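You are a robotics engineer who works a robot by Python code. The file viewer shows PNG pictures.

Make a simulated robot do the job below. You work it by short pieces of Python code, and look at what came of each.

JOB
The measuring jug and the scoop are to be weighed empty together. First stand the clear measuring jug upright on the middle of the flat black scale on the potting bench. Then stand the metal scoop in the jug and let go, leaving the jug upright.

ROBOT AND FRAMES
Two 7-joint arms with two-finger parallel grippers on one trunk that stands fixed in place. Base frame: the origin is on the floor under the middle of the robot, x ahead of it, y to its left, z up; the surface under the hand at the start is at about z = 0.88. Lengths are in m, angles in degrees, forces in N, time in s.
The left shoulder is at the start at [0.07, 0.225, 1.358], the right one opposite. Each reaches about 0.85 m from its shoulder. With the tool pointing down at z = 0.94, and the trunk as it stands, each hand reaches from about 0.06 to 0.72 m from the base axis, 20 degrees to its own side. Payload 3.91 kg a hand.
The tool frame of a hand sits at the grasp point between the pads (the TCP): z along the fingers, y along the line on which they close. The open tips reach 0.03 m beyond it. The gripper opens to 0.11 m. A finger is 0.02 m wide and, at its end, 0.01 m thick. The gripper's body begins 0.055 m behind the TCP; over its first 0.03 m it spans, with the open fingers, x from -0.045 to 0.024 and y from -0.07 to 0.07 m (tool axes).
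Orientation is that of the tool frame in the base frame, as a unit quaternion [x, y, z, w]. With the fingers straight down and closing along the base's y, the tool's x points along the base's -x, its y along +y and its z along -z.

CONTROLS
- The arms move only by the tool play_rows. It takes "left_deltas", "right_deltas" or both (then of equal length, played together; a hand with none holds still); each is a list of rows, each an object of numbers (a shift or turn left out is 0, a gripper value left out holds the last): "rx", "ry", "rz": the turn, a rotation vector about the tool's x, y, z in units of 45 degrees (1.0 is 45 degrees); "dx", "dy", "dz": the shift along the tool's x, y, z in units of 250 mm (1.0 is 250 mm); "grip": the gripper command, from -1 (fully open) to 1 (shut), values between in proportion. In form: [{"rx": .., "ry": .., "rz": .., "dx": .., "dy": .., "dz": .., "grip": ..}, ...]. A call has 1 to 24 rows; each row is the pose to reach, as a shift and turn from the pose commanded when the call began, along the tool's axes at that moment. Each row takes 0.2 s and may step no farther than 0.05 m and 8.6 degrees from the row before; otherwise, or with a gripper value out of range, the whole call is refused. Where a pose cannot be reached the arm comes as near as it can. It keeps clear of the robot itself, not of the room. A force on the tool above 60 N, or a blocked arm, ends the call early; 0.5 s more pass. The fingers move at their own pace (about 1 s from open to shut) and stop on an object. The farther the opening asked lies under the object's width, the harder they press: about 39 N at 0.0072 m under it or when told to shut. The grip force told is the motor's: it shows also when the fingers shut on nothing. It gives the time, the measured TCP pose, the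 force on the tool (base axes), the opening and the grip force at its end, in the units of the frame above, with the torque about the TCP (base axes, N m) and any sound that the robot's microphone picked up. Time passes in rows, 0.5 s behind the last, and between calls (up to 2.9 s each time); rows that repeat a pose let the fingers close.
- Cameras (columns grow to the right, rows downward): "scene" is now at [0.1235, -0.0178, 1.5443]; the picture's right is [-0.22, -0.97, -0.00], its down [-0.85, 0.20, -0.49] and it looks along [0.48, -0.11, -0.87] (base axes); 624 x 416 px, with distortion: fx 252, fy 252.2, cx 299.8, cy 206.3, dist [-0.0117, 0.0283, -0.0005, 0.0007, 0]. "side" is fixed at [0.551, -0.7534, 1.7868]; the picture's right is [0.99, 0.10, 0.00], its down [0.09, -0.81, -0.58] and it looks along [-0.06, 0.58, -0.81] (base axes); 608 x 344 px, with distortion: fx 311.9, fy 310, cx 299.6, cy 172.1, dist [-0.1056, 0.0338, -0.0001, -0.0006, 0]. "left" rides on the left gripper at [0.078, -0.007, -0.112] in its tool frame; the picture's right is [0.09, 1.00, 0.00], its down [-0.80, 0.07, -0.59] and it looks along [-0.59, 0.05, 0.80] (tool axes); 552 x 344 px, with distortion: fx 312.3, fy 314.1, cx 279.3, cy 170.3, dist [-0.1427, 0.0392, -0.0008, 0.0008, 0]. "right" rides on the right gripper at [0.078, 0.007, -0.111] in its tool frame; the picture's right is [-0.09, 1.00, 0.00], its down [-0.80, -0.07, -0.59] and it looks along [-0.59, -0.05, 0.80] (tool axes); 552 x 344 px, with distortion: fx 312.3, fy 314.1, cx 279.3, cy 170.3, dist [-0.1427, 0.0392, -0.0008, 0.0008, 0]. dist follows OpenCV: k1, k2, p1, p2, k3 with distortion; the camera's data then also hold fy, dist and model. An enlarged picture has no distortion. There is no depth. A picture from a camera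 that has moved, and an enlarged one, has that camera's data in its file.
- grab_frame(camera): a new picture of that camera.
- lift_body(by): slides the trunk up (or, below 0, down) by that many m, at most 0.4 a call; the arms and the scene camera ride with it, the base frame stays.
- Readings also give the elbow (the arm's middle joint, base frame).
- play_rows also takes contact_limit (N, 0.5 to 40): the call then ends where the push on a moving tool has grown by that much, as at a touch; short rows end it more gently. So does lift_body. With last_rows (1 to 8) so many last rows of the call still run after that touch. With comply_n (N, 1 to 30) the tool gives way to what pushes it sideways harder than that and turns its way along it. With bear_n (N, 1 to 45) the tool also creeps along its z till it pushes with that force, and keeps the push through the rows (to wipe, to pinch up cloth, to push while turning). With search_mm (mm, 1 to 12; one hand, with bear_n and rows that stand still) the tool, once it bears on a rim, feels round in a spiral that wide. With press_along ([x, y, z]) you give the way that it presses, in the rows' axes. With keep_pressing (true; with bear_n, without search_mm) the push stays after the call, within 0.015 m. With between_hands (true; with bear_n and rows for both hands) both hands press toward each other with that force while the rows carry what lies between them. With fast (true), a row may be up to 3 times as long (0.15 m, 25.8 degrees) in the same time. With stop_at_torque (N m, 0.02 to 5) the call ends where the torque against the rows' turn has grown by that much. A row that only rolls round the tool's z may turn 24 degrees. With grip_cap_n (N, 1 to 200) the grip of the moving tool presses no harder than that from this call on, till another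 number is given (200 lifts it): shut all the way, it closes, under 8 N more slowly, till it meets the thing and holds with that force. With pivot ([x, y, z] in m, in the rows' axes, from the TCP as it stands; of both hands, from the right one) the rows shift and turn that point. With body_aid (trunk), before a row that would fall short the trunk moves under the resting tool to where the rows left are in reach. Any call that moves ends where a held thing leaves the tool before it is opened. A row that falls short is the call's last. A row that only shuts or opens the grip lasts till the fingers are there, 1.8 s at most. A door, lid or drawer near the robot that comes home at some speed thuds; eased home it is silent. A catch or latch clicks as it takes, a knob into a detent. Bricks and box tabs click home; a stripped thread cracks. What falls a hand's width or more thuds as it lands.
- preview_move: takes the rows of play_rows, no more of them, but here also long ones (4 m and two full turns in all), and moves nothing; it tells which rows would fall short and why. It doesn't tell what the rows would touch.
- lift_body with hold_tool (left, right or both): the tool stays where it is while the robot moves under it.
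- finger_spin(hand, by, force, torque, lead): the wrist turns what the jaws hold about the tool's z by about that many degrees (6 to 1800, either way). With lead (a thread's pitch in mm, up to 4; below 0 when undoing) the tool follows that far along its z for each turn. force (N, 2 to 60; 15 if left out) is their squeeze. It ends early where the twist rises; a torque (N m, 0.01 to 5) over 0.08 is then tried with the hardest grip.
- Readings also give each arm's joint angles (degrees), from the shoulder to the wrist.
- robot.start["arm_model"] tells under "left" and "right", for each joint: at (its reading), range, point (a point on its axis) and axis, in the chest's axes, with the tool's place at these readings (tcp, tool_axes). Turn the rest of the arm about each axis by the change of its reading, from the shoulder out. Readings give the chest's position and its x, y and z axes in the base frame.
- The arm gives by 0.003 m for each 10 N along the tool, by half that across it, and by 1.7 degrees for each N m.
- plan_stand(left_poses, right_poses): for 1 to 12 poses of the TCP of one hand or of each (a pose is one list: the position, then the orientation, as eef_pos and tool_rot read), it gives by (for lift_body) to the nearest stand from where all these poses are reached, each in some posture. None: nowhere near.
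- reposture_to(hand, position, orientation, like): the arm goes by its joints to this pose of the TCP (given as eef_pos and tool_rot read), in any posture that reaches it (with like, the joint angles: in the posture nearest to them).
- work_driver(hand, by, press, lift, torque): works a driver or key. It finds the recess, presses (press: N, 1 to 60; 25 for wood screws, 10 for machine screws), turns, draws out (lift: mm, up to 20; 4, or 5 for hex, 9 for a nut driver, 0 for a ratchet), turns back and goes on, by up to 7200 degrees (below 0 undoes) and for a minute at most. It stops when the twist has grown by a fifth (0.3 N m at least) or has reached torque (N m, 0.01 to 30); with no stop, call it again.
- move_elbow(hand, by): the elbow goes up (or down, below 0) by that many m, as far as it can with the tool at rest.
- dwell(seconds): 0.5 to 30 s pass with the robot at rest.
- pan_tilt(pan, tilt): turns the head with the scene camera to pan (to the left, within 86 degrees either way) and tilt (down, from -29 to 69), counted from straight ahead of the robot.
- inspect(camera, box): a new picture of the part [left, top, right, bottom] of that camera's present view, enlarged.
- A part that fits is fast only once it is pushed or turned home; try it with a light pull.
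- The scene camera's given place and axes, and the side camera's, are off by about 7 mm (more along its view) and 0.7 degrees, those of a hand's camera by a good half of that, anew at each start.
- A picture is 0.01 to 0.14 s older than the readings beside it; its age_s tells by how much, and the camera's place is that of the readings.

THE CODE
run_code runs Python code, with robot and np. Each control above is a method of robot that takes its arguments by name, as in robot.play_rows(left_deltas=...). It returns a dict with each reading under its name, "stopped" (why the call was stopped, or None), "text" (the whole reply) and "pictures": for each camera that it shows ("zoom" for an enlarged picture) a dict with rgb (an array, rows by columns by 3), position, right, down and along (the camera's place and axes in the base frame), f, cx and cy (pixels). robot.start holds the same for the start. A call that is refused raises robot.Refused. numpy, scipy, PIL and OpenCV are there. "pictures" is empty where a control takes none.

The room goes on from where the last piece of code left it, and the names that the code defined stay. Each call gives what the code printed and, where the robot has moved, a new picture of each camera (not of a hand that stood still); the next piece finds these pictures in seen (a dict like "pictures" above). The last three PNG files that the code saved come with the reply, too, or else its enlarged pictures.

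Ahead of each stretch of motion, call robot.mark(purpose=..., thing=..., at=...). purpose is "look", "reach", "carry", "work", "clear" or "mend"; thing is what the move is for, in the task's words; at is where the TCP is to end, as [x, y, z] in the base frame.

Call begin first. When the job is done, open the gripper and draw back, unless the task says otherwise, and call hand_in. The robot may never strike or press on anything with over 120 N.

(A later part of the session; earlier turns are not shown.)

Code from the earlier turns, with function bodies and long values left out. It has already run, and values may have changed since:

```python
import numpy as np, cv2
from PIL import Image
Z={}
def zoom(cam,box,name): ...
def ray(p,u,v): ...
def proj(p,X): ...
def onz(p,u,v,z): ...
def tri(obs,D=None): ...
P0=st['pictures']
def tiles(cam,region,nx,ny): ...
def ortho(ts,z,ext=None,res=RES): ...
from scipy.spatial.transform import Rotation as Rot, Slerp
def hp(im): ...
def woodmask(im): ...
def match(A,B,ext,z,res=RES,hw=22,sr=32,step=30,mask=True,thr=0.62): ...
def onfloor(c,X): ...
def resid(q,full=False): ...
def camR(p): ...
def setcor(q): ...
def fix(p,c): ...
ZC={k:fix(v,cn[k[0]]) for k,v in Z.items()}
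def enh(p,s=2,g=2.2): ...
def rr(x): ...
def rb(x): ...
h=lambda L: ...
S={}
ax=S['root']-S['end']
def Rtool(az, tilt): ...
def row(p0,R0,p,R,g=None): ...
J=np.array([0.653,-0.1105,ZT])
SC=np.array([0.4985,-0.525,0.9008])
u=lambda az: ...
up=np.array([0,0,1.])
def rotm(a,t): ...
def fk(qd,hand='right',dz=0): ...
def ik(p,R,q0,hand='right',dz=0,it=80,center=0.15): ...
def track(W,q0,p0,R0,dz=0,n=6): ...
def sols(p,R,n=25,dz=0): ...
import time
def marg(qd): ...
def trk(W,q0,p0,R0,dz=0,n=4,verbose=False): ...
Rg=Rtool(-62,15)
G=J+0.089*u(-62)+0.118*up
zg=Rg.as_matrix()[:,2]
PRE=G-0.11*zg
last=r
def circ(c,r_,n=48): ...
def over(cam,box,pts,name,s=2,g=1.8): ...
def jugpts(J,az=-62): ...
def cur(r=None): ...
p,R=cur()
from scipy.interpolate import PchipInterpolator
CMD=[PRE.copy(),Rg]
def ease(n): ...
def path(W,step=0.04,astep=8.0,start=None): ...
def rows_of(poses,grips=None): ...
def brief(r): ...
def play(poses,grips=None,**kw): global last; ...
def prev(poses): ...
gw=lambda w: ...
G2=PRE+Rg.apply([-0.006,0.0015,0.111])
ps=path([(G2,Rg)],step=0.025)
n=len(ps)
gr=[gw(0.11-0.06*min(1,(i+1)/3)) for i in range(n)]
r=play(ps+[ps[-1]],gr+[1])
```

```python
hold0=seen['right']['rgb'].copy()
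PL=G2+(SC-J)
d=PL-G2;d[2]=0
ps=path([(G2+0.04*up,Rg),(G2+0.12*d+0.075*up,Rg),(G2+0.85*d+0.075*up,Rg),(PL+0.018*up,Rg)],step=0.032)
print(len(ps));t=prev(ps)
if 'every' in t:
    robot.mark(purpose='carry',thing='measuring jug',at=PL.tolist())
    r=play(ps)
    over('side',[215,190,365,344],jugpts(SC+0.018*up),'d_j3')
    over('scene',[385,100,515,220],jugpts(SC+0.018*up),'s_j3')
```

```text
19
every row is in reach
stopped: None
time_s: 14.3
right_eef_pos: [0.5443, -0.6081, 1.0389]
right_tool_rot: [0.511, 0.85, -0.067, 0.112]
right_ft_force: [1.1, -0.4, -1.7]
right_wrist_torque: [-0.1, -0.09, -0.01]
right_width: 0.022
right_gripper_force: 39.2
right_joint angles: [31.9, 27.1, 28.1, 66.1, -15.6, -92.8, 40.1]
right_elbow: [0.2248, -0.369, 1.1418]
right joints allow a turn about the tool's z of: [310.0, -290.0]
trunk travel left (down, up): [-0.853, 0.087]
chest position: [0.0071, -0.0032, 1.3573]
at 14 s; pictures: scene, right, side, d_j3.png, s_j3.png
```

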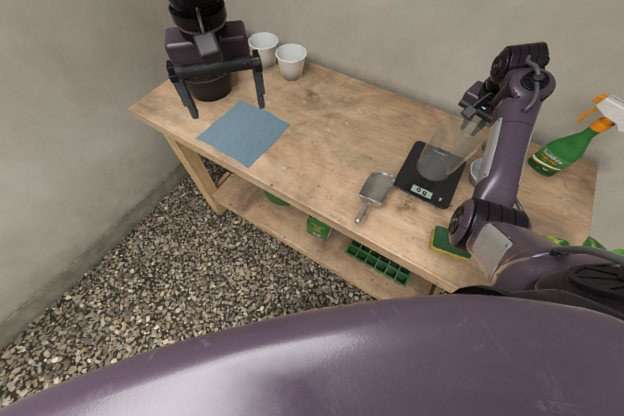

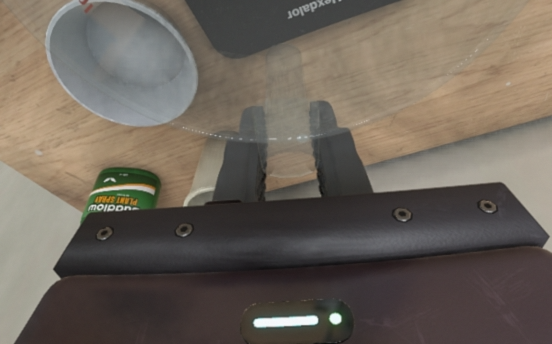

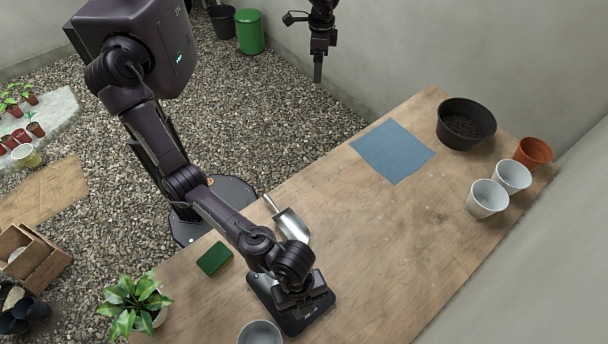

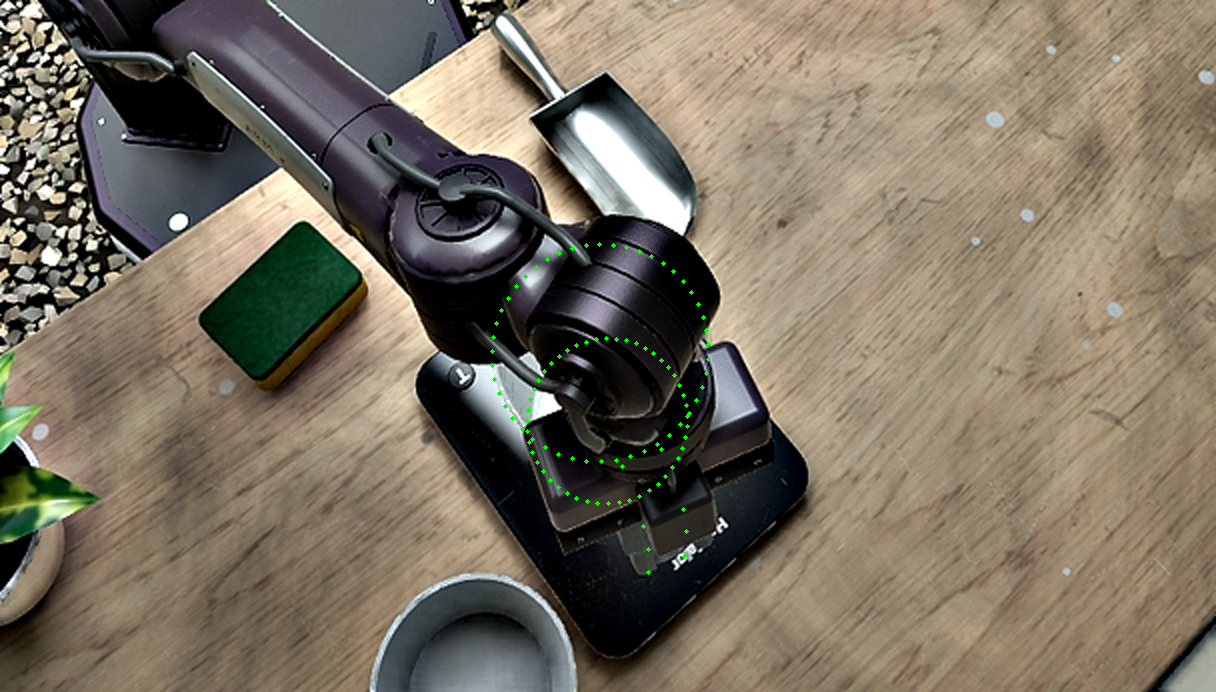

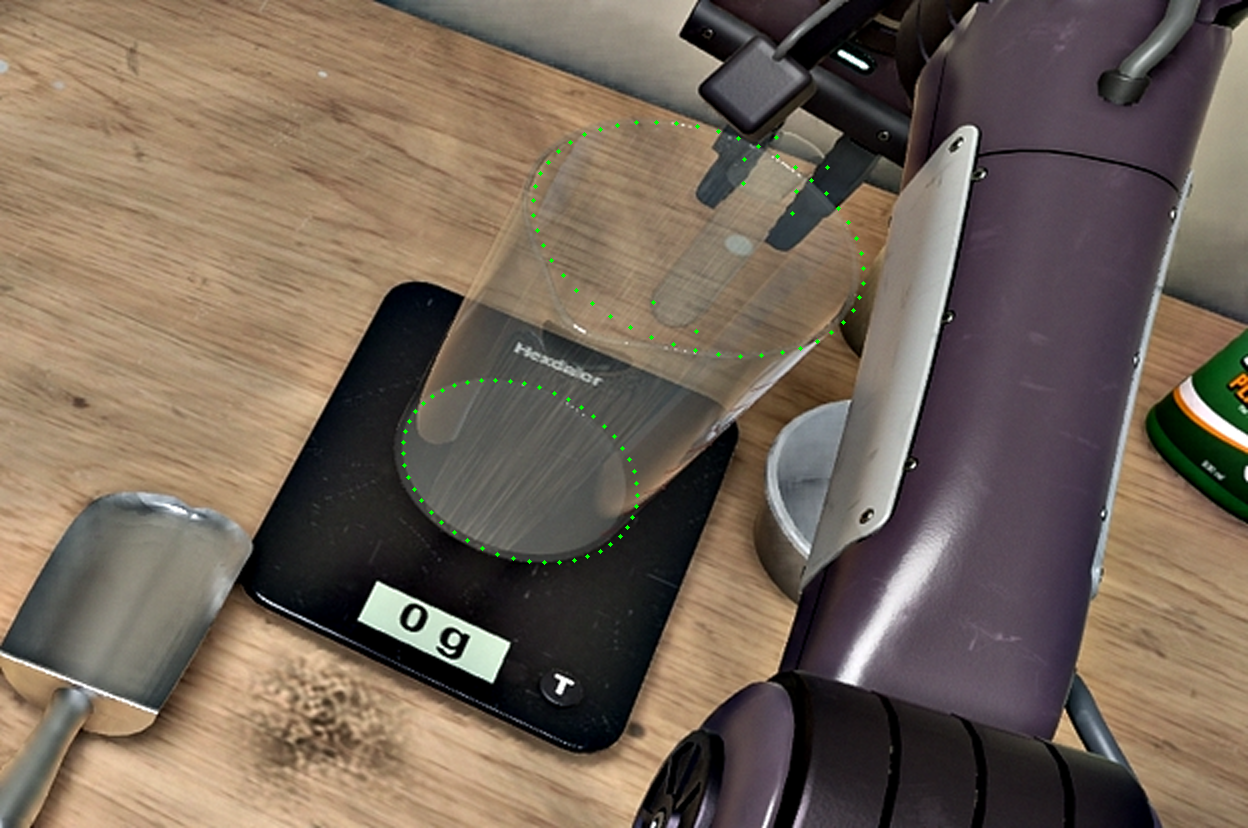

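```python
PL2=PL+[-0.0008,-0.0014,0]
ps=[(PL2+z*up,Rg) for z in (0.013,0.008,0.004,0.002,0.0005,-0.001,-0.0025,-0.004)]
robot.mark(purpose='carry',thing='measuring jug',at=PL2.tolist())
r=play(ps,contact_limit=3)
pc=over('scene',[385,100,515,220],jugpts(SC),'s_j4',s=1)
```

```text
stopped: stopped in row 8 (right hand): the force on the tool changed by as much as was asked; the commanded pose now lies on the row's line, as far along as the tool got
time_s: 16.4
right_eef_pos: [0.5428, -0.6096, 1.0188]
right_tool_rot: [0.511, 0.85, -0.066, 0.111]
right_ft_force: [0.2, -0.1, -0.7]
right_wrist_torque: [-0.06, 0.01, -0.02]
right_width: 0.022
right_gripper_force: 39.3
right_joint angles: [31.2, 27.8, 28.7, 63.4, -22.1, -90.1, 46.0]
right_elbow: [0.2192, -0.3714, 1.1441]
right joints allow a turn about the tool's z of: [300.0, -290.0]
trunk travel left (down, up): [-0.853, 0.087]
chest position: [0.0072, -0.0032, 1.357]
stopped in row 8 (right hand): the force on the tool changed by as much as was asked; the commanded pose now lies on the row's line, as far along as the tool got
at 16 s; pictures: scene, right, side, s_j4.png
```

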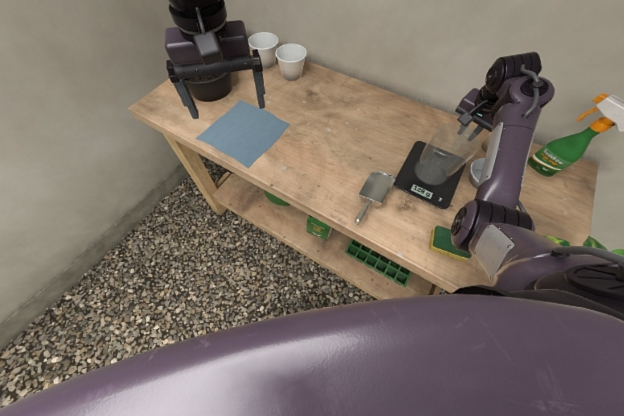

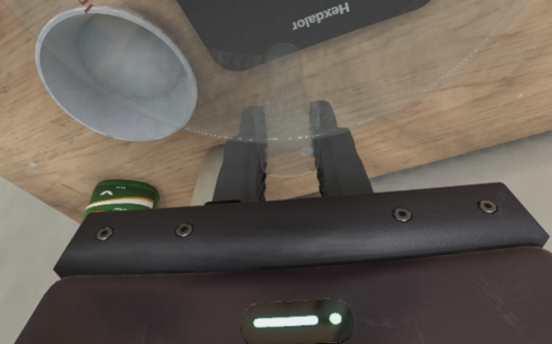

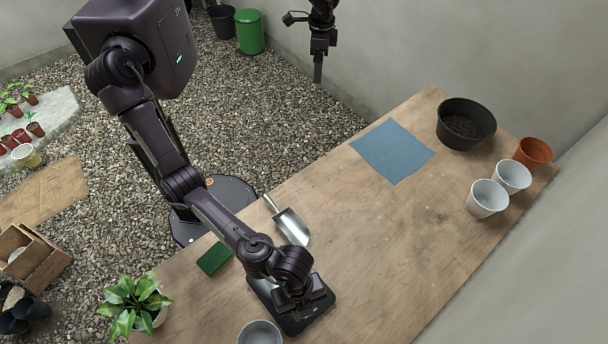

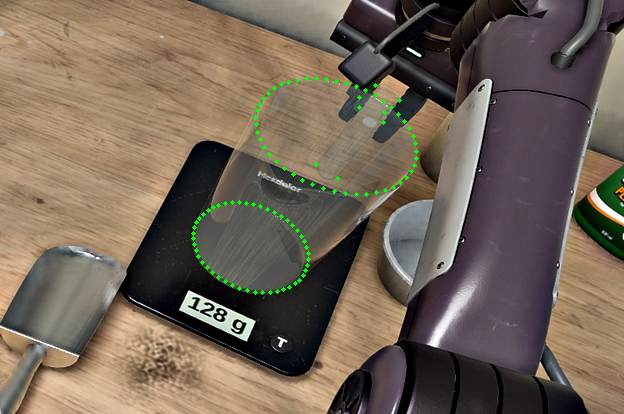

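```python
a0=u(-45.5);y0=(S['L']-S['R']);y0-=a0*(y0@a0);y0/=np.linalg.norm(y0)
RS0=Rot.from_matrix(np.c_[a0,y0,np.cross(a0,y0)])
for k in S: print(k,RS0.inv().apply(S[k]-S['tip']))
def RSf(phi,th):
    t=np.radians(th);a=-up*np.cos(t)+u(phi)*np.sin(t);n=-u(phi)*np.cos(t)-up*np.sin(t)
    return Rot.from_matrix(np.c_[a,np.cross(n,a),n])
axn=ax/np.linalg.norm(ax)
p0=CMD[0]
for tilt in (25,35,45):
  for phi in (-62,-80):
    Rp=Rtool(-46,tilt);zp=Rp.as_matrix()[:,2]
    GS=S['end']+0.02*axn-0.013*zp
    def toolfor(tip,RS):
        D=RS*RS0.inv();return (tip+D.apply(GS-S['tip']),D*Rp)
    A=toolfor(SC+0.17*up,RSf(phi,11));B=toolfor(SC+0.004*up+0.008*u(phi),RSf(phi,11))
    sl=Slerp([0,1],Rot.concatenate([Rp,A[1]]))
    W=[(p0-0.08*zg,Rg),([0.49,-0.5,1.115],Rtool(-57,22)),([0.42,-0.36,1.09],Rtool(-50,tilt-3)),(GS-0.08*zp,Rp),(GS,Rp),(GS+0.06*up,Rp),([0.41,-0.29,1.10],sl(0.3)),([0.43,-0.36,1.21],sl(0.65)),A,B]
    print(tilt,phi,np.degrees((Rp.inv()*A[1]).as_rotvec()),A[0],B[0]);prev(W)
    print(trk(W,last['right_joint angles'],*CMD))
```

```text
root [-0.1315 -0.0009  0.0136]
end [-0.209  -0.0018  0.0222]
tip [0. 0. 0.]
L [-0.1308  0.0344  0.0271]
R [-0.1303 -0.0355  0.0271]
25 -62 [  69.1623   26.243  -143.7206] [ 0.4697 -0.4631  1.2558] [ 0.4735 -0.4702  1.0898]
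right hand would fall short: row 7, 8, 9, 10 (row 7: joint 6 at its end (1 is at the shoulder); short by 0.068 m and 26.0 degrees; another posture of the arm reaches the last pose; with body_aid the robot looks for a place from which the rows are in reach)
(1, np.float64(0.122), [[34, 26, 31, 73, -23, -102, 45], [19, 16, 28, 103, -17, -108, 41], [-2, 10, 14, 128, -8, -111, 45], [-14, 31, -19, 130, -9, -99, 84], [-13, 33, -21, 118, -7, -86, 85], [-14, 28, -14, 126, -7, -95, 77], [-4, 40, -16, 128, 12, -114, 17], [-7, 64, -7, 130, 12, -114, -39], [24, 73, -29, 124, -5, -113, -83], [34, 69, -60, 109, -20, -106, -47]])
25 -80 [  63.0494   42.9988 -129.7865] [ 0.4902 -0.4572  1.2558] [ 0.4916 -0.4651  1.0898]
right hand would fall short: row 7, 8, 9, 10 (row 7: joint 6 at its end (1 is at the shoulder); short by 0.07 m and 26.0 degrees; the last pose is in reach with the trunk moved by -0.4 m; with body_aid the robot looks for a place from which the rows are in reach)
(1, np.float64(0.17), [[34, 26, 31, 73, -23, -102, 45], [19, 16, 28, 103, -17, -108, 41], [-2, 10, 14, 128, -8, -111, 45], [-14, 31, -19, 130, -9, -99, 84], [-13, 33, -21, 118, -7, -86, 85], [-14, 28, -14, 126, -7, -95, 77], [-8, 32, -9, 128, 8, -114, 19], [-13, 52, 0, 129, 8, -114, -31], [30, 75, -38, 112, 8, -114, -85], [43, 60, -68, 96, 5, -114, -65]])
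35 -62 [  43.1547   26.243  -153.5471] [ 0.4698 -0.4639  1.2579] [ 0.4736 -0.4709  1.0919]
right hand would fall short: row 7, 8, 9, 10 (row 7: joint 6 at its end (1 is at the shoulder); short by 0.04 m and 15.0 degrees; another posture of the arm reaches the last pose; with body_aid the robot looks for a place from which the rows are in reach)
(1, np.float64(0.086), [[34, 26, 31, 73, -23, -102, 45], [19, 16, 28, 103, -17, -108, 41], [-9, 19, 10, 132, -12, -103, 58], [-3, 46, -39, 130, -16, -99, 111], [3, 50, -46, 117, -9, -86, 110], [-4, 47, -34, 126, -5, -93, 97], [1, 45, -23, 131, 13, -114, 20], [-2, 59, -8, 132, 12, -114, -43], [16, 64, -13, 124, 2, -113, -98], [16, 68, -38, 113, -5, -101, -67]])
35 -80 [  39.5544   42.9988 -138.7631] [ 0.4901 -0.458   1.2579] [ 0.4915 -0.4659  1.0919]
right hand would fall short: row 7, 8, 9, 10 (row 7: joint 6 at its end (1 is at the shoulder); short by 0.048 m and 17.0 degrees; the last pose is in reach with the trunk moved by 0.05 m; with body_aid the robot looks for a place from which the rows are in reach)
(1, np.float64(0.131), [[34, 26, 31, 73, -23, -102, 45], [19, 16, 28, 103, -17, -108, 41], [-9, 19, 10, 132, -12, -103, 58], [-3, 46, -39, 130, -16, -99, 111], [3, 50, -46, 117, -9, -86, 110], [-4, 47, -34, 126, -5, -93, 97], [-5, 36, -13, 130, 6, -114, 22], [-8, 48, 0, 130, 6, -114, -35], [21, 66, -21, 113, 6, -114, -91], [31, 57, -46, 99, 0, -114, -69]])
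45 -62 [  15.8359   26.243  -158.7081] [ 0.4701 -0.4649  1.2599] [ 0.4739 -0.472   1.0939]
right hand would fall short: row 8, 9, 10 (row 8: joint 6 at its end (1 is at the shoulder); short by 0.131 m and 56.0 degrees; another posture of the arm reaches the last pose; with body_aid the robot looks for a place from which the rows are in reach)
(1, np.float64(0.055), [[34, 26, 31, 73, -23, -102, 45], [19, 16, 28, 103, -17, -108, 41], [-15, 35, 4, 134, -14, -97, 77], [17, 50, -65, 127, -23, -105, 134], [31, 55, -82, 116, -7, -91, 128], [27, 59, -74, 125, 5, -97, 112], [6, 48, -29, 134, 10, -114, 27], [-1, 48, -3, 135, 6, -114, -47], [15, 52, -1, 122, 0, -114, -109], [2, 58, -15, 114, 0, -98, -85]])
45 -80 [  14.8575   42.9988 -143.5236] [ 0.4901 -0.4591  1.2599] [ 0.4914 -0.467   1.0939]
right hand would fall short: row 7, 8, 9, 10 (row 7: joint 6 at its end (1 is at the shoulder); short by 0.01 m and 3.0 degrees; another posture of the arm reaches the last pose; with body_aid the robot looks for a place from which the rows are in reach)
(1, np.float64(0.097), [[34, 26, 31, 73, -23, -102, 45], [19, 16, 28, 103, -17, -108, 41], [-15, 35, 4, 134, -14, -97, 77], [17, 50, -65, 127, -23, -105, 134], [31, 55, -82, 116, -7, -91, 128], [27, 59, -74, 125, 5, -97, 112], [-1, 38, -17, 133, 0, -114, 29], [-4, 43, 1, 132, 5, -114, -40], [19, 57, -11, 112, 5, -114, -97], [22, 53, -31, 101, 4, -113, -79]])
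at 16 s; pictures: scene, side
```

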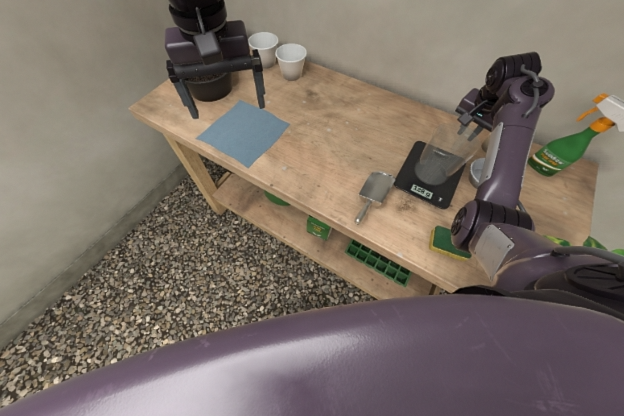

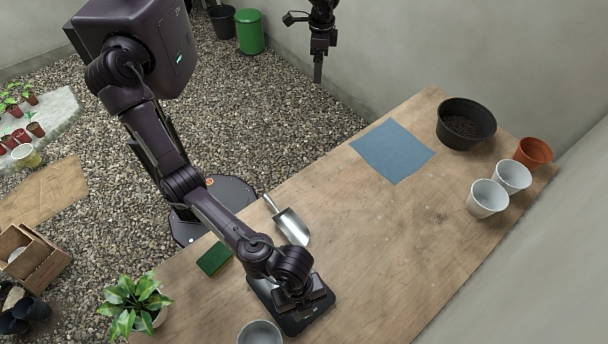

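```python
def Rz(d): return Rot.from_rotvec([0,0,np.radians(d)])
def dec(R):
    z=R.as_matrix()[:,2];az=np.degrees(np.arctan2(z[1],z[0]));ti=np.degrees(np.arccos(-z[2]))
    ro=np.degrees((Rtool(az,ti).inv()*R).as_rotvec()[2]);return az,ti,ro if ro<60 else ro-360
for tilt in (30,40):
  for phi in (-45,-30,-15):
    Rp=Rtool(-46,tilt);zp=Rp.as_matrix()[:,2]
    GS=S['end']+0.02*axn-0.013*zp
    A=toolfor(SC+0.17*up,RSf(phi,11));B=toolfor(SC+0.004*up+0.008*u(phi),RSf(phi,11))
    az,ti,ro=dec(A[1])
    mid=lambda s1,s2:Rtool(-46+(az+46)*s1,tilt+(ti-tilt)*s1)*Rz(ro*s2)
    W=[(p0-0.08*zg,Rg),([0.49,-0.5,1.115],Rtool(-55,22)),([0.43,-0.36,1.08],Rtool(-48,tilt-3)),(GS-0.08*zp,Rp),(GS,Rp),(GS+0.05*up,Rp),([0.43,-0.27,1.07],mid(0.4,0.2)),([0.46,-0.31,1.17],mid(0.7,0.45)),([0.46,-0.39,1.24],mid(0.9,0.75)),A,B]
    print(tilt,phi,np.round([az,ti,ro]),A[0],B[0]);prev(W)
    m,e,o=trk(W,last['right_joint angles'],*CMD);print(m,e,o[6:])
```

```text
30 -45 [ -54.   71. -177.] [ 0.453  -0.4745  1.2569] [ 0.4587 -0.4802  1.0909]
right hand would fall short: row 8, 9, 10, 11 (row 8: the arm would meet the robot's body; short by 0.043 m and 17.0 degrees; another posture of the arm reaches the last pose; with body_aid the robot looks for a place from which the rows are in reach)
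1 0.003 [[5, 45, -29, 130, -18, -106, 68], [14, 48, -24, 133, -21, -113, 18], [5, 54, -3, 136, -21, -106, -45], [-11, 54, 23, 133, -34, -92, -85], [-65, 98, 25, 121, 8, -85, -59]]
30 -30 [ -39.   71. -177.] [ 0.4415 -0.488   1.2569] [ 0.4484 -0.492   1.0909]
right hand would fall short: row 8, 9, 10, 11 (row 8: the arm would meet the robot's body; short by 0.044 m and 19.0 degrees; another posture of the arm reaches the last pose; with body_aid the robot looks for a place from which the rows are in reach)
4 0.0 [[2, 47, -26, 132, -21, -101, 65], [4, 47, -13, 137, -29, -102, 15], [-4, 41, 17, 140, -43, -90, -45], [-32, 54, 48, 137, -47, -66, -76], [-41, 64, 3, 122, 44, -52, -125]]
30 -15 [ -24.   71. -177.] [ 0.4339 -0.504   1.2569] [ 0.4416 -0.5061  1.0909]
right hand would fall short: row 10 (row 10: the arm would meet the robot's body; short by 0.101 m and 273.0 degrees; another posture of the arm reaches the last pose; with body_aid the robot looks for a place from which the rows are in reach)
2 0.0 [[-2, 49, -22, 134, -22, -95, 63], [-5, 45, 0, 140, -38, -89, 13], [-5, 31, 31, 141, -64, -72, -45], [-27, 38, 57, 134, -51, -43, -98], [-36, 24, 32, 122, -6, -29, -138]]
40 -45 [ -54.   61. -177.] [ 0.4535 -0.4753  1.2589] [ 0.4591 -0.481   1.0929]
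right hand would fall short: row 8, 9, 10, 11 (row 8: the arm would meet the robot's body; short by 0.049 m and 20.0 degrees; another posture of the arm reaches the last pose; with body_aid the robot looks for a place from which the rows are in reach)
3 0.0 [[13, 52, -41, 130, -6, -106, 66], [14, 48, -24, 133, -10, -112, 8], [6, 45, 1, 135, -12, -108, -61], [1, 36, 23, 132, -24, -97, -113], [-24, 72, 3, 122, -16, -79, -67]]
40 -30 [ -39.   61. -177.] [ 0.4422 -0.4887  1.2589] [ 0.4491 -0.4927  1.0929]
right hand would fall short: row 8, 9, 10 (row 8: the arm would meet the robot's body; short by 0.046 m and 19.0 degrees; another posture of the arm reaches the last pose; with body_aid the robot looks for a place from which the rows are in reach)
5 0.0 [[10, 55, -39, 133, -6, -100, 63], [4, 49, -15, 137, -10, -101, 0], [-1, 30, 16, 139, -20, -95, -77], [15, 5, 45, 134, -50, -87, -136], [-41, 53, 21, 125, 8, -57, -112]]
40 -15 [ -24.   61. -177.] [ 0.4347 -0.5045  1.2589] [ 0.4424 -0.5066  1.0929]
right hand would fall short: row 10, 11 (row 10: the arm would meet the robot's body; short by 0.094 m and 252.0 degrees; another posture of the arm reaches the last pose; with body_aid the robot looks for a place from which the rows are in reach)
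1 0.067 [[6, 59, -37, 134, -6, -94, 60], [-7, 43, -2, 140, -12, -90, -12], [6, -1, 31, 141, -35, -86, -105], [64, -18, 86, 129, -83, -98, -171], [-18, 10, 44, 122, -35, -44, -142]]
at 16 s; pictures: scene, side
```

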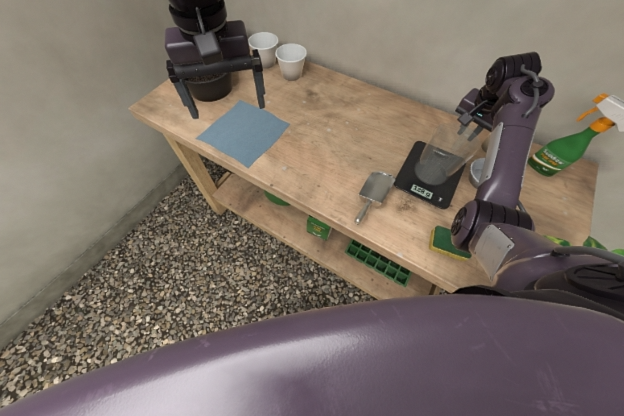

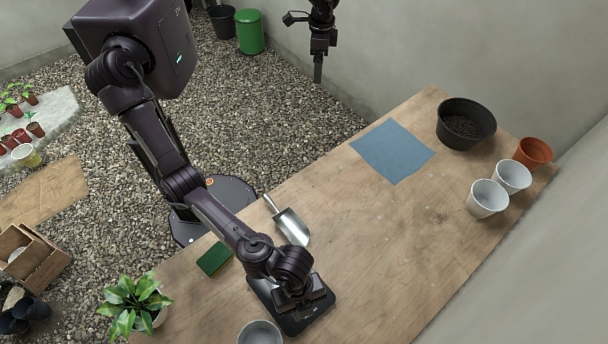

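```python
def pv(W): return robot.preview_move(right_deltas=rows_of(W))['text']
t0=time.time()
for tilt in (35,45):
  for phi in (-40,-25,-10):
   for th in (11,0,-18):
    Rp=Rtool(-46,tilt);zp=Rp.as_matrix()[:,2]
    GS=S['end']+0.02*axn-0.013*zp
    A=toolfor(SC+0.165*up,RSf(phi,min(max(th,0),5)));B=toolfor(SC+0.004*up+0.008*u(phi),RSf(phi,th))
    az,ti,ro=dec(A[1])
    mid=lambda a_,s1,s2:Rtool(a_,tilt+(ti-tilt)*s1)*Rz(ro*s2)
    W=[(p0-0.08*zg,Rg),([0.49,-0.5,1.115],Rtool(-55,22)),([0.43,-0.36,1.08],Rtool(-48,tilt-3)),(GS-0.08*zp,Rp),(GS,Rp),(GS+0.05*up,Rp),([0.47,-0.28,1.06],mid(-35,0.3,0.2)),([0.53,-0.33,1.16],mid(-25,0.6,0.45)),([0.52,-0.41,1.24],mid(-25,0.85,0.75)),A,B]
    print(tilt,phi,th,np.round([az,ti,ro]),pv(W)[:150])
    m,e,o=trk(W,last['right_joint angles'],*CMD);print('     ',m,e,o[7:])
print(time.time()-t0)
```

```text
35 -40 11 [ -49.   60. -178.] right hand would fall short: row 10 (row 10: the arm would meet the robot's body; short by 0.082 m and 275.0 degrees; another posture of the arm reach
      7 0.0 [[8, 20, 10, 124, -47, -86, -12], [21, 3, 34, 126, -57, -89, -89], [11, 24, 32, 128, -52, -95, -108], [-48, 87, 11, 123, 17, -75, -79]]
35 -40 0 [ -50.   55. -179.] right hand would fall short: row 10 (row 10: the arm would meet the robot's body; short by 0.085 m and 274.0 degrees; another posture of the arm reach
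      7 0.0 [[10, 13, 13, 123, -45, -90, -21], [24, -1, 34, 124, -51, -95, -99], [19, 20, 32, 123, -49, -99, -118], [-17, 57, 14, 116, -31, -72, -79]]
35 -40 -18 [ -50.   55. -179.] right hand would fall short: row 10 (row 10: the arm would meet the robot's body; short by 0.085 m and 274.0 degrees; another posture of the arm reach
      7 0.0 [[10, 13, 13, 123, -45, -90, -21], [24, -1, 34, 124, -51, -95, -99], [19, 20, 32, 123, -49, -99, -118], [16, 29, 25, 94, -48, -86, -110]]
35 -25 11 [ -34.   60. -178.] right hand would fall short: row 10 (row 10: the arm would meet the robot's body; short by 0.092 m and 265.0 degrees; another posture of the arm reach
      7 0.0 [[8, 20, 10, 124, -47, -86, -12], [21, 3, 34, 126, -57, -89, -89], [27, 0, 53, 129, -64, -88, -141], [-39, 41, 21, 124, 13, -46, -129]]
35 -25 0 [ -35.   55. -179.] right hand would fall short: row 10 (row 10: the arm would meet the robot's body; short by 0.091 m and 265.0 degrees; another posture of the arm reach
      7 0.0 [[10, 13, 13, 123, -45, -90, -21], [24, -1, 34, 124, -51, -95, -99], [32, 2, 51, 123, -61, -95, -144], [-21, 39, 28, 118, -26, -58, -113]]
35 -25 -18 [ -35.   55. -179.] right hand would fall short: row 10 (row 10: the arm would meet the robot's body; short by 0.091 m and 265.0 degrees; another posture of the arm reach
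      7 0.0 [[10, 13, 13, 123, -45, -90, -21], [24, -1, 34, 124, -51, -95, -99], [32, 2, 51, 123, -61, -95, -144], [18, 25, 32, 94, -58, -80, -121]]
35 -10 11 [ -19.   60. -178.] right hand would fall short: row 10, 11 (row 10: the arm would meet the robot's body; short by 0.101 m and 254.0 degrees; another posture of the arm r
      1 0.081 [[8, 20, 10, 124, -47, -86, -12], [21, 3, 34, 126, -57, -89, -89], [64, -15, 83, 122, -83, -100, -171], [-11, 1, 53, 119, -45, -37, -152]]
35 -10 0 [ -20.   55. -179.] right hand would fall short: row 10 (row 10: the arm would meet the robot's body; short by 0.097 m and 253.0 degrees; another posture of the arm reach
      1 0.003 [[10, 13, 13, 123, -45, -90, -21], [24, -1, 34, 124, -51, -95, -99], [70, -11, 85, 118, -83, -108, -171], [-3, 13, 47, 114, -53, -53, -139]]
35 -10 -18 [ -20.   55. -179.] right hand would fall short: row 10 (row 10: the arm would meet the robot's body; short by 0.097 m and 253.0 degrees; another posture of the arm reach
      1 0.003 [[10, 13, 13, 123, -45, -90, -21], [24, -1, 34, 124, -51, -95, -99], [70, -11, 85, 118, -83, -108, -171], [23, 17, 43, 93, -69, -80, -137]]
45 -40 11 [ -49.   50. -178.] right hand would fall short: row 10 (row 10: the arm would meet the robot's body; short by 0.083 m and 274.0 degrees; another posture of the arm reach
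      7 0.0 [[6, 19, 7, 125, -23, -88, -33], [25, 0, 32, 124, -41, -98, -105], [22, 14, 34, 124, -43, -105, -128], [-29, 61, 17, 123, -25, -72, -75]]
45 -40 0 [ -50.   45. -179.] right hand would fall short: row 10 (row 10: the arm would meet the robot's body; short by 0.08 m and 252.0 degrees; another posture of the arm reache
      6 0.0 [[8, 15, 8, 124, -21, -91, -39], [26, 0, 30, 122, -34, -102, -112], [27, 16, 33, 119, -38, -109, -134], [-2, 30, 25, 113, -41, -82, -104]]
45 -40 -18 [ -50.   45. -179.] right hand would fall short: row 10 (row 10: the arm would meet the robot's body; short by 0.08 m and 252.0 degrees; another posture of the arm reache
      6 0.0 [[8, 15, 8, 124, -21, -91, -39], [26, 0, 30, 122, -34, -102, -112], [27, 16, 33, 119, -38, -109, -134], [26, 22, 31, 88, -45, -97, -123]]
45 -25 11 [ -34.   50. -178.] right hand would fall short: row 10 (row 10: the arm would meet the robot's body; short by 0.092 m and 263.0 degrees; another posture of the arm reach
      7 0.0 [[6, 19, 7, 125, -23, -88, -33], [25, 0, 32, 124, -41, -98, -105], [37, -3, 54, 125, -56, -103, -154], [-28, 30, 32, 124, -20, -56, -121]]
45 -25 0 [ -35.   45. -179.] right hand would fall short: row 10 (row 10: the arm would meet the robot's body; short by 0.085 m and 242.0 degrees; another posture of the arm reach
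      7 0.0 [[8, 15, 8, 124, -21, -91, -39], [26, 0, 30, 122, -34, -102, -112], [39, 1, 49, 119, -52, -108, -154], [1, 20, 38, 113, -55, -72, -118]]
45 -25 -18 [ -35.   45. -179.] right hand would fall short: row 10 (row 10: the arm would meet the robot's body; short by 0.085 m and 242.0 degrees; another posture of the arm reach
      7 0.0 [[8, 15, 8, 124, -21, -91, -39], [26, 0, 30, 122, -34, -102, -112], [39, 1, 49, 119, -52, -108, -154], [29, 17, 39, 87, -59, -95, -131]]
45 -10 11 [ -19.   50. -178.] right hand would fall short: row 10, 11 (row 10: the arm would meet the robot's body; short by 0.1 m and 251.0 degrees; another posture of the arm rea
      1 0.081 [[6, 19, 7, 125, -23, -88, -33], [25, 0, 32, 124, -41, -98, -105], [70, -11, 84, 118, -83, -114, -171], [6, -2, 62, 117, -66, -56, -149]]
45 -10 0 [ -20.   45. -179.] right hand would fall short: row 10 (row 10: the arm would meet the robot's body; short by 0.09 m and 234.0 degrees; another posture of the arm reache
      1 0.006 [[8, 15, 8, 124, -21, -91, -39], [26, 0, 30, 122, -34, -102, -112], [60, -7, 70, 115, -70, -114, -171], [21, 3, 60, 108, -76, -77, -144]]
45 -10 -18 [ -20.   45. -179.] right hand would fall short: row 10 (row 10: the arm would meet the robot's body; short by 0.09 m and 234.0 degrees; another posture of the arm reache
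      1 0.006 [[8, 15, 8, 124, -21, -91, -39], [26, 0, 30, 122, -34, -102, -112], [60, -7, 70, 115, -70, -114, -171], [34, 12, 48, 86, -67, -97, -145]]
50.842437505722046
at 16 s; pictures: scene, side
```

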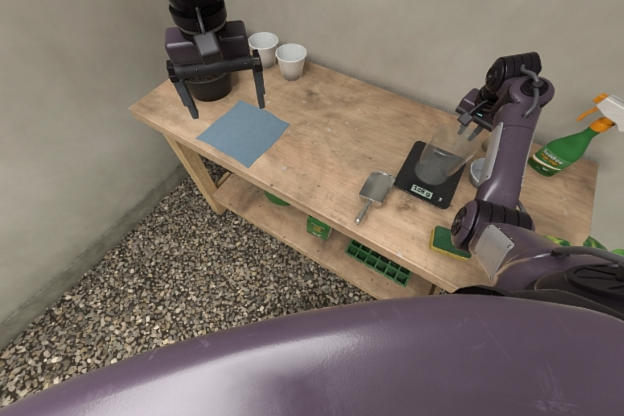

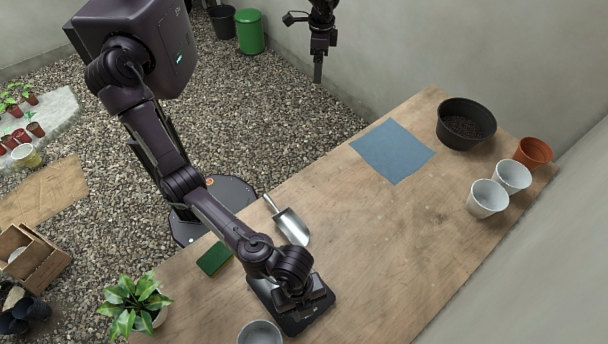

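```python
def rows_of(poses,grips=None):
    out=[];pr=np.zeros(3)
    for i,(p,R) in enumerate(poses):
        o=row(CMD[0],CMD[1],p,R,None if grips is None else grips[i])
        v=np.array([o['rx'],o['ry'],o['rz']]);n_=np.linalg.norm(v)
        if n_>1e-6:
            v2=v*(n_-8)/n_
            if np.linalg.norm(v2-pr)<np.linalg.norm(v-pr): v=v2
        o['rx'],o['ry'],o['rz']=map(float,v);pr=v;out.append(o)
    return out
for tilt in (30,38):
  for phi in (-62,-50,-40,-25):
    th=11
    Rp=Rtool(-46,tilt);zp=Rp.as_matrix()[:,2]
    GS=S['end']+0.02*axn-0.013*zp
    A=toolfor(SC+0.165*up+0.015*u(phi),RSf(phi,5));B=toolfor(SC+0.004*up+0.008*u(phi),RSf(phi,th))
    az,ti,ro=dec(A[1])
    W=[(p0-0.08*zg,Rg),([0.49,-0.5,1.115],Rtool(-55,22)),([0.43,-0.36,1.08],Rtool(-48,tilt-3)),(GS-0.08*zp,Rp),(GS,Rp),(GS+0.05*up,Rp),([0.47,-0.28,1.06],mid(-35,0.3,0.2)),([0.53,-0.33,1.16],mid(-25,0.6,0.45)),([0.52,-0.41,1.24],mid(-30,0.85,0.75)),A,B,(B[0]+B[1].apply([0,0,-0.04])+0.02*up,B[1]),(B[0]+B[1].apply([0,0,-0.05])+0.10*up,B[1])]
    print(tilt,phi,th,np.round([az,ti,ro]),pv(W)[:170])
```

```text
30 -62 11 [ -72.   65. -178.] right hand would fall short: row 13 (row 13: joint 6 at its end (1 is at the shoulder); short by 0.013 m and 0.0 degrees; the last pose is in reach with the trunk moved b
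30 -50 11 [ -60.   65. -178.] every row is in reach
30 -40 11 [ -50.   65. -178.] every row is in reach
30 -25 11 [ -35.   65. -178.] every row is in reach
38 -62 11 [ -71.   57. -178.] right hand would fall short: row 13 (row 13: joint 6 at its end (1 is at the shoulder); short by 0.008 m and 0.0 degrees; the last pose is in reach with the trunk moved b
38 -50 11 [ -59.   57. -178.] every row is in reach
38 -40 11 [ -49.   57. -178.] every row is in reach
38 -25 11 [ -34.   57. -178.] every row is in reach
at 16 s; pictures: scene, side
```

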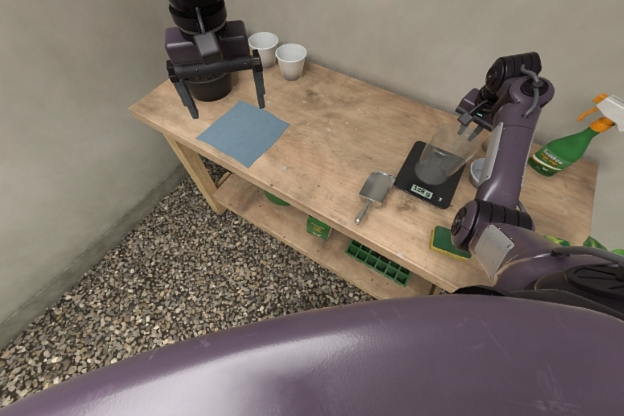

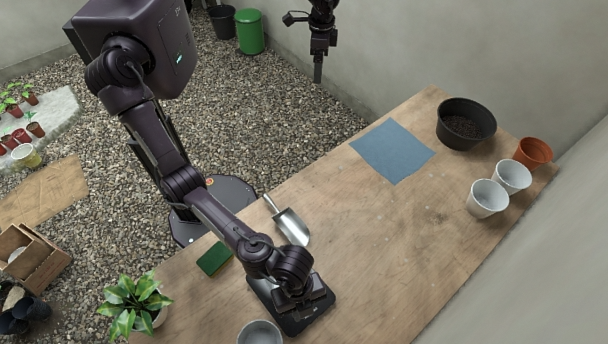

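```python
print('plant',tri([('a',543,237),('b',152,274)],{'a':fix(P0['scene'],'scene'),'b':fix(P0['side'],'side')}))
tilt=35;Rp=Rtool(-46,tilt);zp=Rp.as_matrix()[:,2]
GS=S['end']+0.02*axn-0.013*zp
p0=CMD[0].copy()
ps=path([(p0-0.07*zg+0.01*up,Rg),([0.49,-0.5,1.115],Rtool(-55,22)),([0.425,-0.36,1.085],Rtool(-48,tilt-3)),(GS-0.06*zp+0.02*up,Rp)],step=0.04)
print(len(ps))
for p_,R_ in ps[:11]:
    tp=p_+R_.apply([0.01,0,0.03]);print(np.round(np.linalg.norm((tp-SC)[:2]),3),np.round(tp[2]-1.045,3),end=' | ')
t=prev(ps)
if 'every' in t:
    robot.mark(purpose='clear',thing='measuring jug',at=p0.tolist())
    r=play([tuple(CMD)],[gw(0.056)])
    if r['right_width']>0.045:
        robot.mark(purpose='reach',thing='metal scoop',at=GS.tolist())
        r=play(ps)
```

```text
plant (array([ 0.1944, -0.5629,  1.0507]), [np.float64(18.5), np.float64(18.5)])
16
0.093 -0.048 | 0.092 -0.028 | 0.085 0.001 | 0.06 0.027 | 0.022 0.035 | 0.017 0.038 | 0.055 0.037 | 0.094 0.031 | 0.131 0.022 | 0.168 0.011 | 0.205 -0.003 | every row is in reach
stopped: None
time_s: 17.2
right_eef_pos: [0.5434, -0.6094, 1.0187]
right_tool_rot: [0.511, 0.85, -0.066, 0.111]
right_ft_force: [-0.2, -0.3, -0.8]
right_mean force: [-0.1, 0.03, -0.32]
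right_wrist_torque: [0.0, -0.03, -0.02]
right_width: 0.0559
right_gripper_force: 0.1
right_joint angles: [31.4, 27.9, 28.5, 63.0, -22.0, -89.9, 46.0]
right_elbow: [0.2183, -0.3721, 1.1425]
right joints allow a turn about the tool's z of: [300.0, -290.0]
trunk travel left (down, up): [-0.853, 0.087]
chest position: [0.007, -0.0031, 1.357]
stopped: None
time_s: 21.4
right_eef_pos: [0.3715, -0.2303, 0.9866]
right_tool_rot: [0.372, 0.878, -0.118, 0.276]
right_ft_force: [-0.4, -0.2, -0.2]
right_wrist_torque: [-0.01, 0.0, -0.01]
right_width: 0.0559
right_gripper_force: 0.0
right_joint angles: [-8.5, 37.8, -25.2, 129.6, -36.7, -99.7, 118.5]
right_elbow: [0.0524, -0.4005, 1.1191]
right joints allow a turn about the tool's z of: [100.0, -80.0]
trunk travel left (down, up): [-0.853, 0.087]
chest position: [0.0044, -0.0019, 1.3581]
at 21 s; pictures: scene, right, side
```

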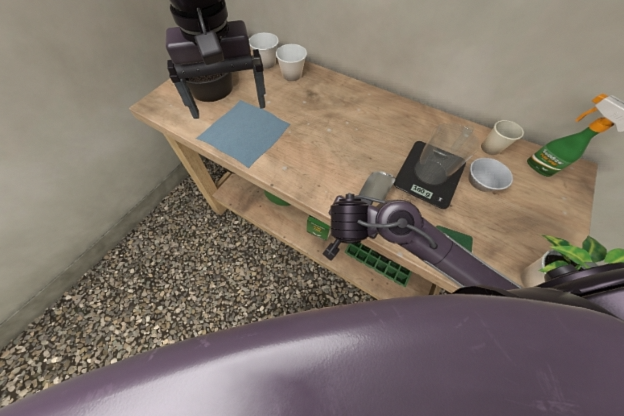

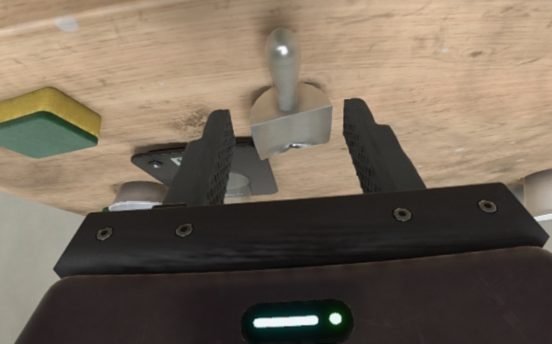

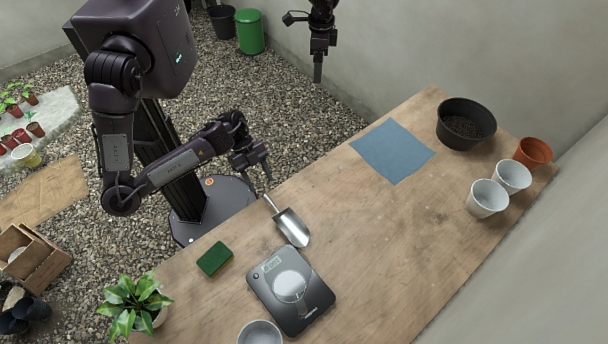

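```python
p,R=cur()
tips=np.array([p+R.apply([x,sg*0.028,0.03]) for x in(-0.008,0.008) for sg in (-1,1)])
sp=np.array(list(S.values()))
over('right',[180,0,400,180],np.vstack([sp,tips]),'r_s5')
over('side',[215,150,335,255],np.vstack([sp,tips]),'d_s5')
a=over('scene',[385,110,505,215],jugpts(SC),'s_j5',s=1)
b=over('side',[235,235,350,344],jugpts(SC),'d_j5',s=1)
im=Image.new('RGB',(1232,414));im.paste(Image.open('s_j5.png'),(0,0));im.paste(Image.open('d_j5.png'),(624,0))
import os;os.remove('s_j5.png');os.remove('d_j5.png');im.save('j5.png')
```

```text
at 21 s; pictures: r_s5.png, d_s5.png, j5.png
```

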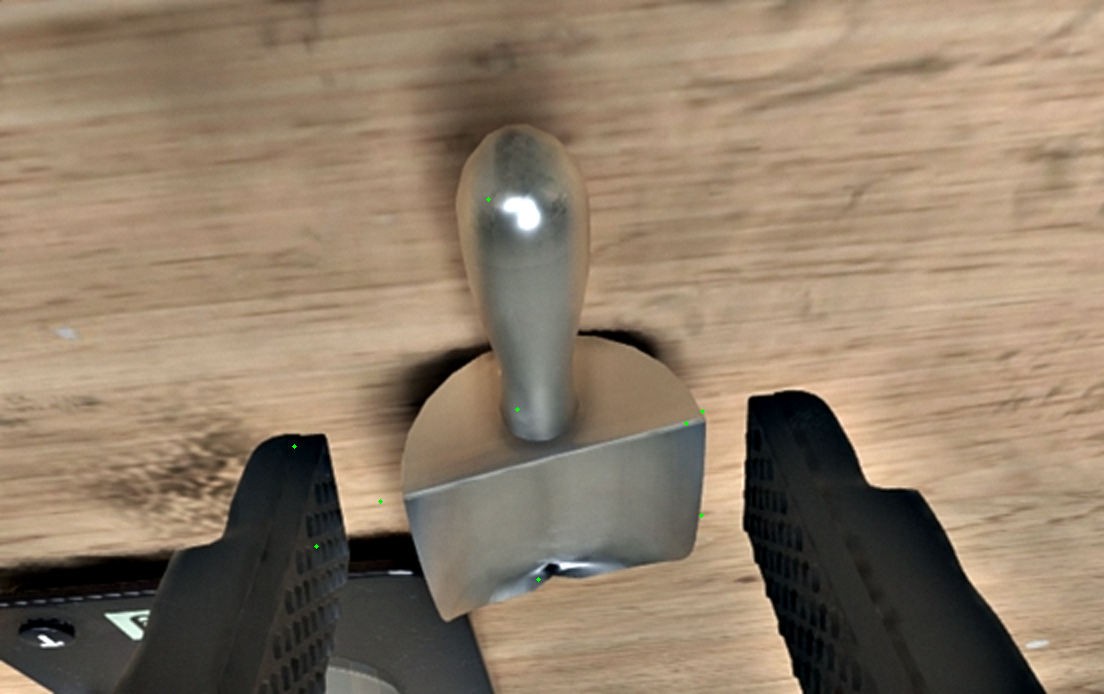

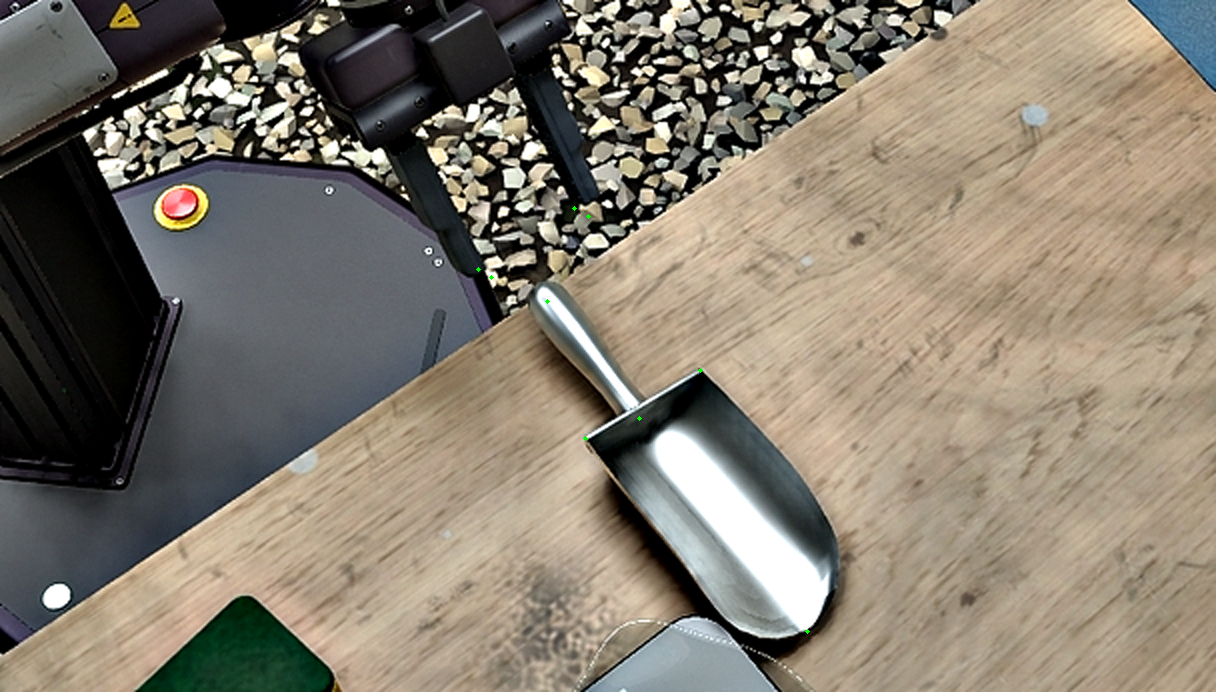

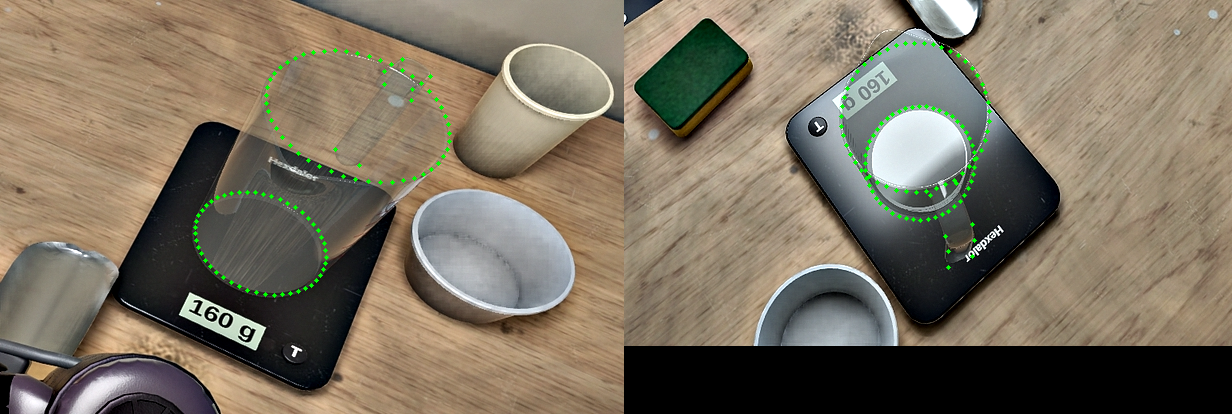

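```python
GS=S['end']+0.02*axn-0.011*zp
ps=path([(GS-0.025*zp+0.004*up,Rp),(GS,Rp)],step=0.02);n=len(ps)
gr=[gw(0.056-0.012*min(1,(i+1)/2)) for i in range(n)]
t=prev(ps)
if 'every' in t:
    robot.mark(purpose='reach',thing='metal scoop',at=GS.tolist())
    r=play(ps+[ps[-1]],gr+[1])
    over('right',[160,40,420,220],sp,'r_s6')
    over('side',[215,150,335,255],sp,'d_s6')
```

```text
every row is in reach
stopped: None
time_s: 23.8
right_eef_pos: [0.3984, -0.2553, 0.9169]
right_tool_rot: [0.374, 0.877, -0.117, 0.277]
right_ft_force: [-0.7, -0.7, -1.2]
right_wrist_torque: [0.01, 0.03, 0.02]
right_width: 0.0212
right_gripper_force: 39.3
right_joint angles: [4.2, 48.0, -41.3, 116.3, -35.6, -86.3, 131.1]
right_elbow: [0.0985, -0.4368, 1.1471]
right joints allow a turn about the tool's z of: [130.0, -340.0]
trunk travel left (down, up): [-0.853, 0.087]
chest position: [0.0048, -0.0022, 1.3581]
at 24 s; pictures: scene, right, side, r_s6.png, d_s6.png
```

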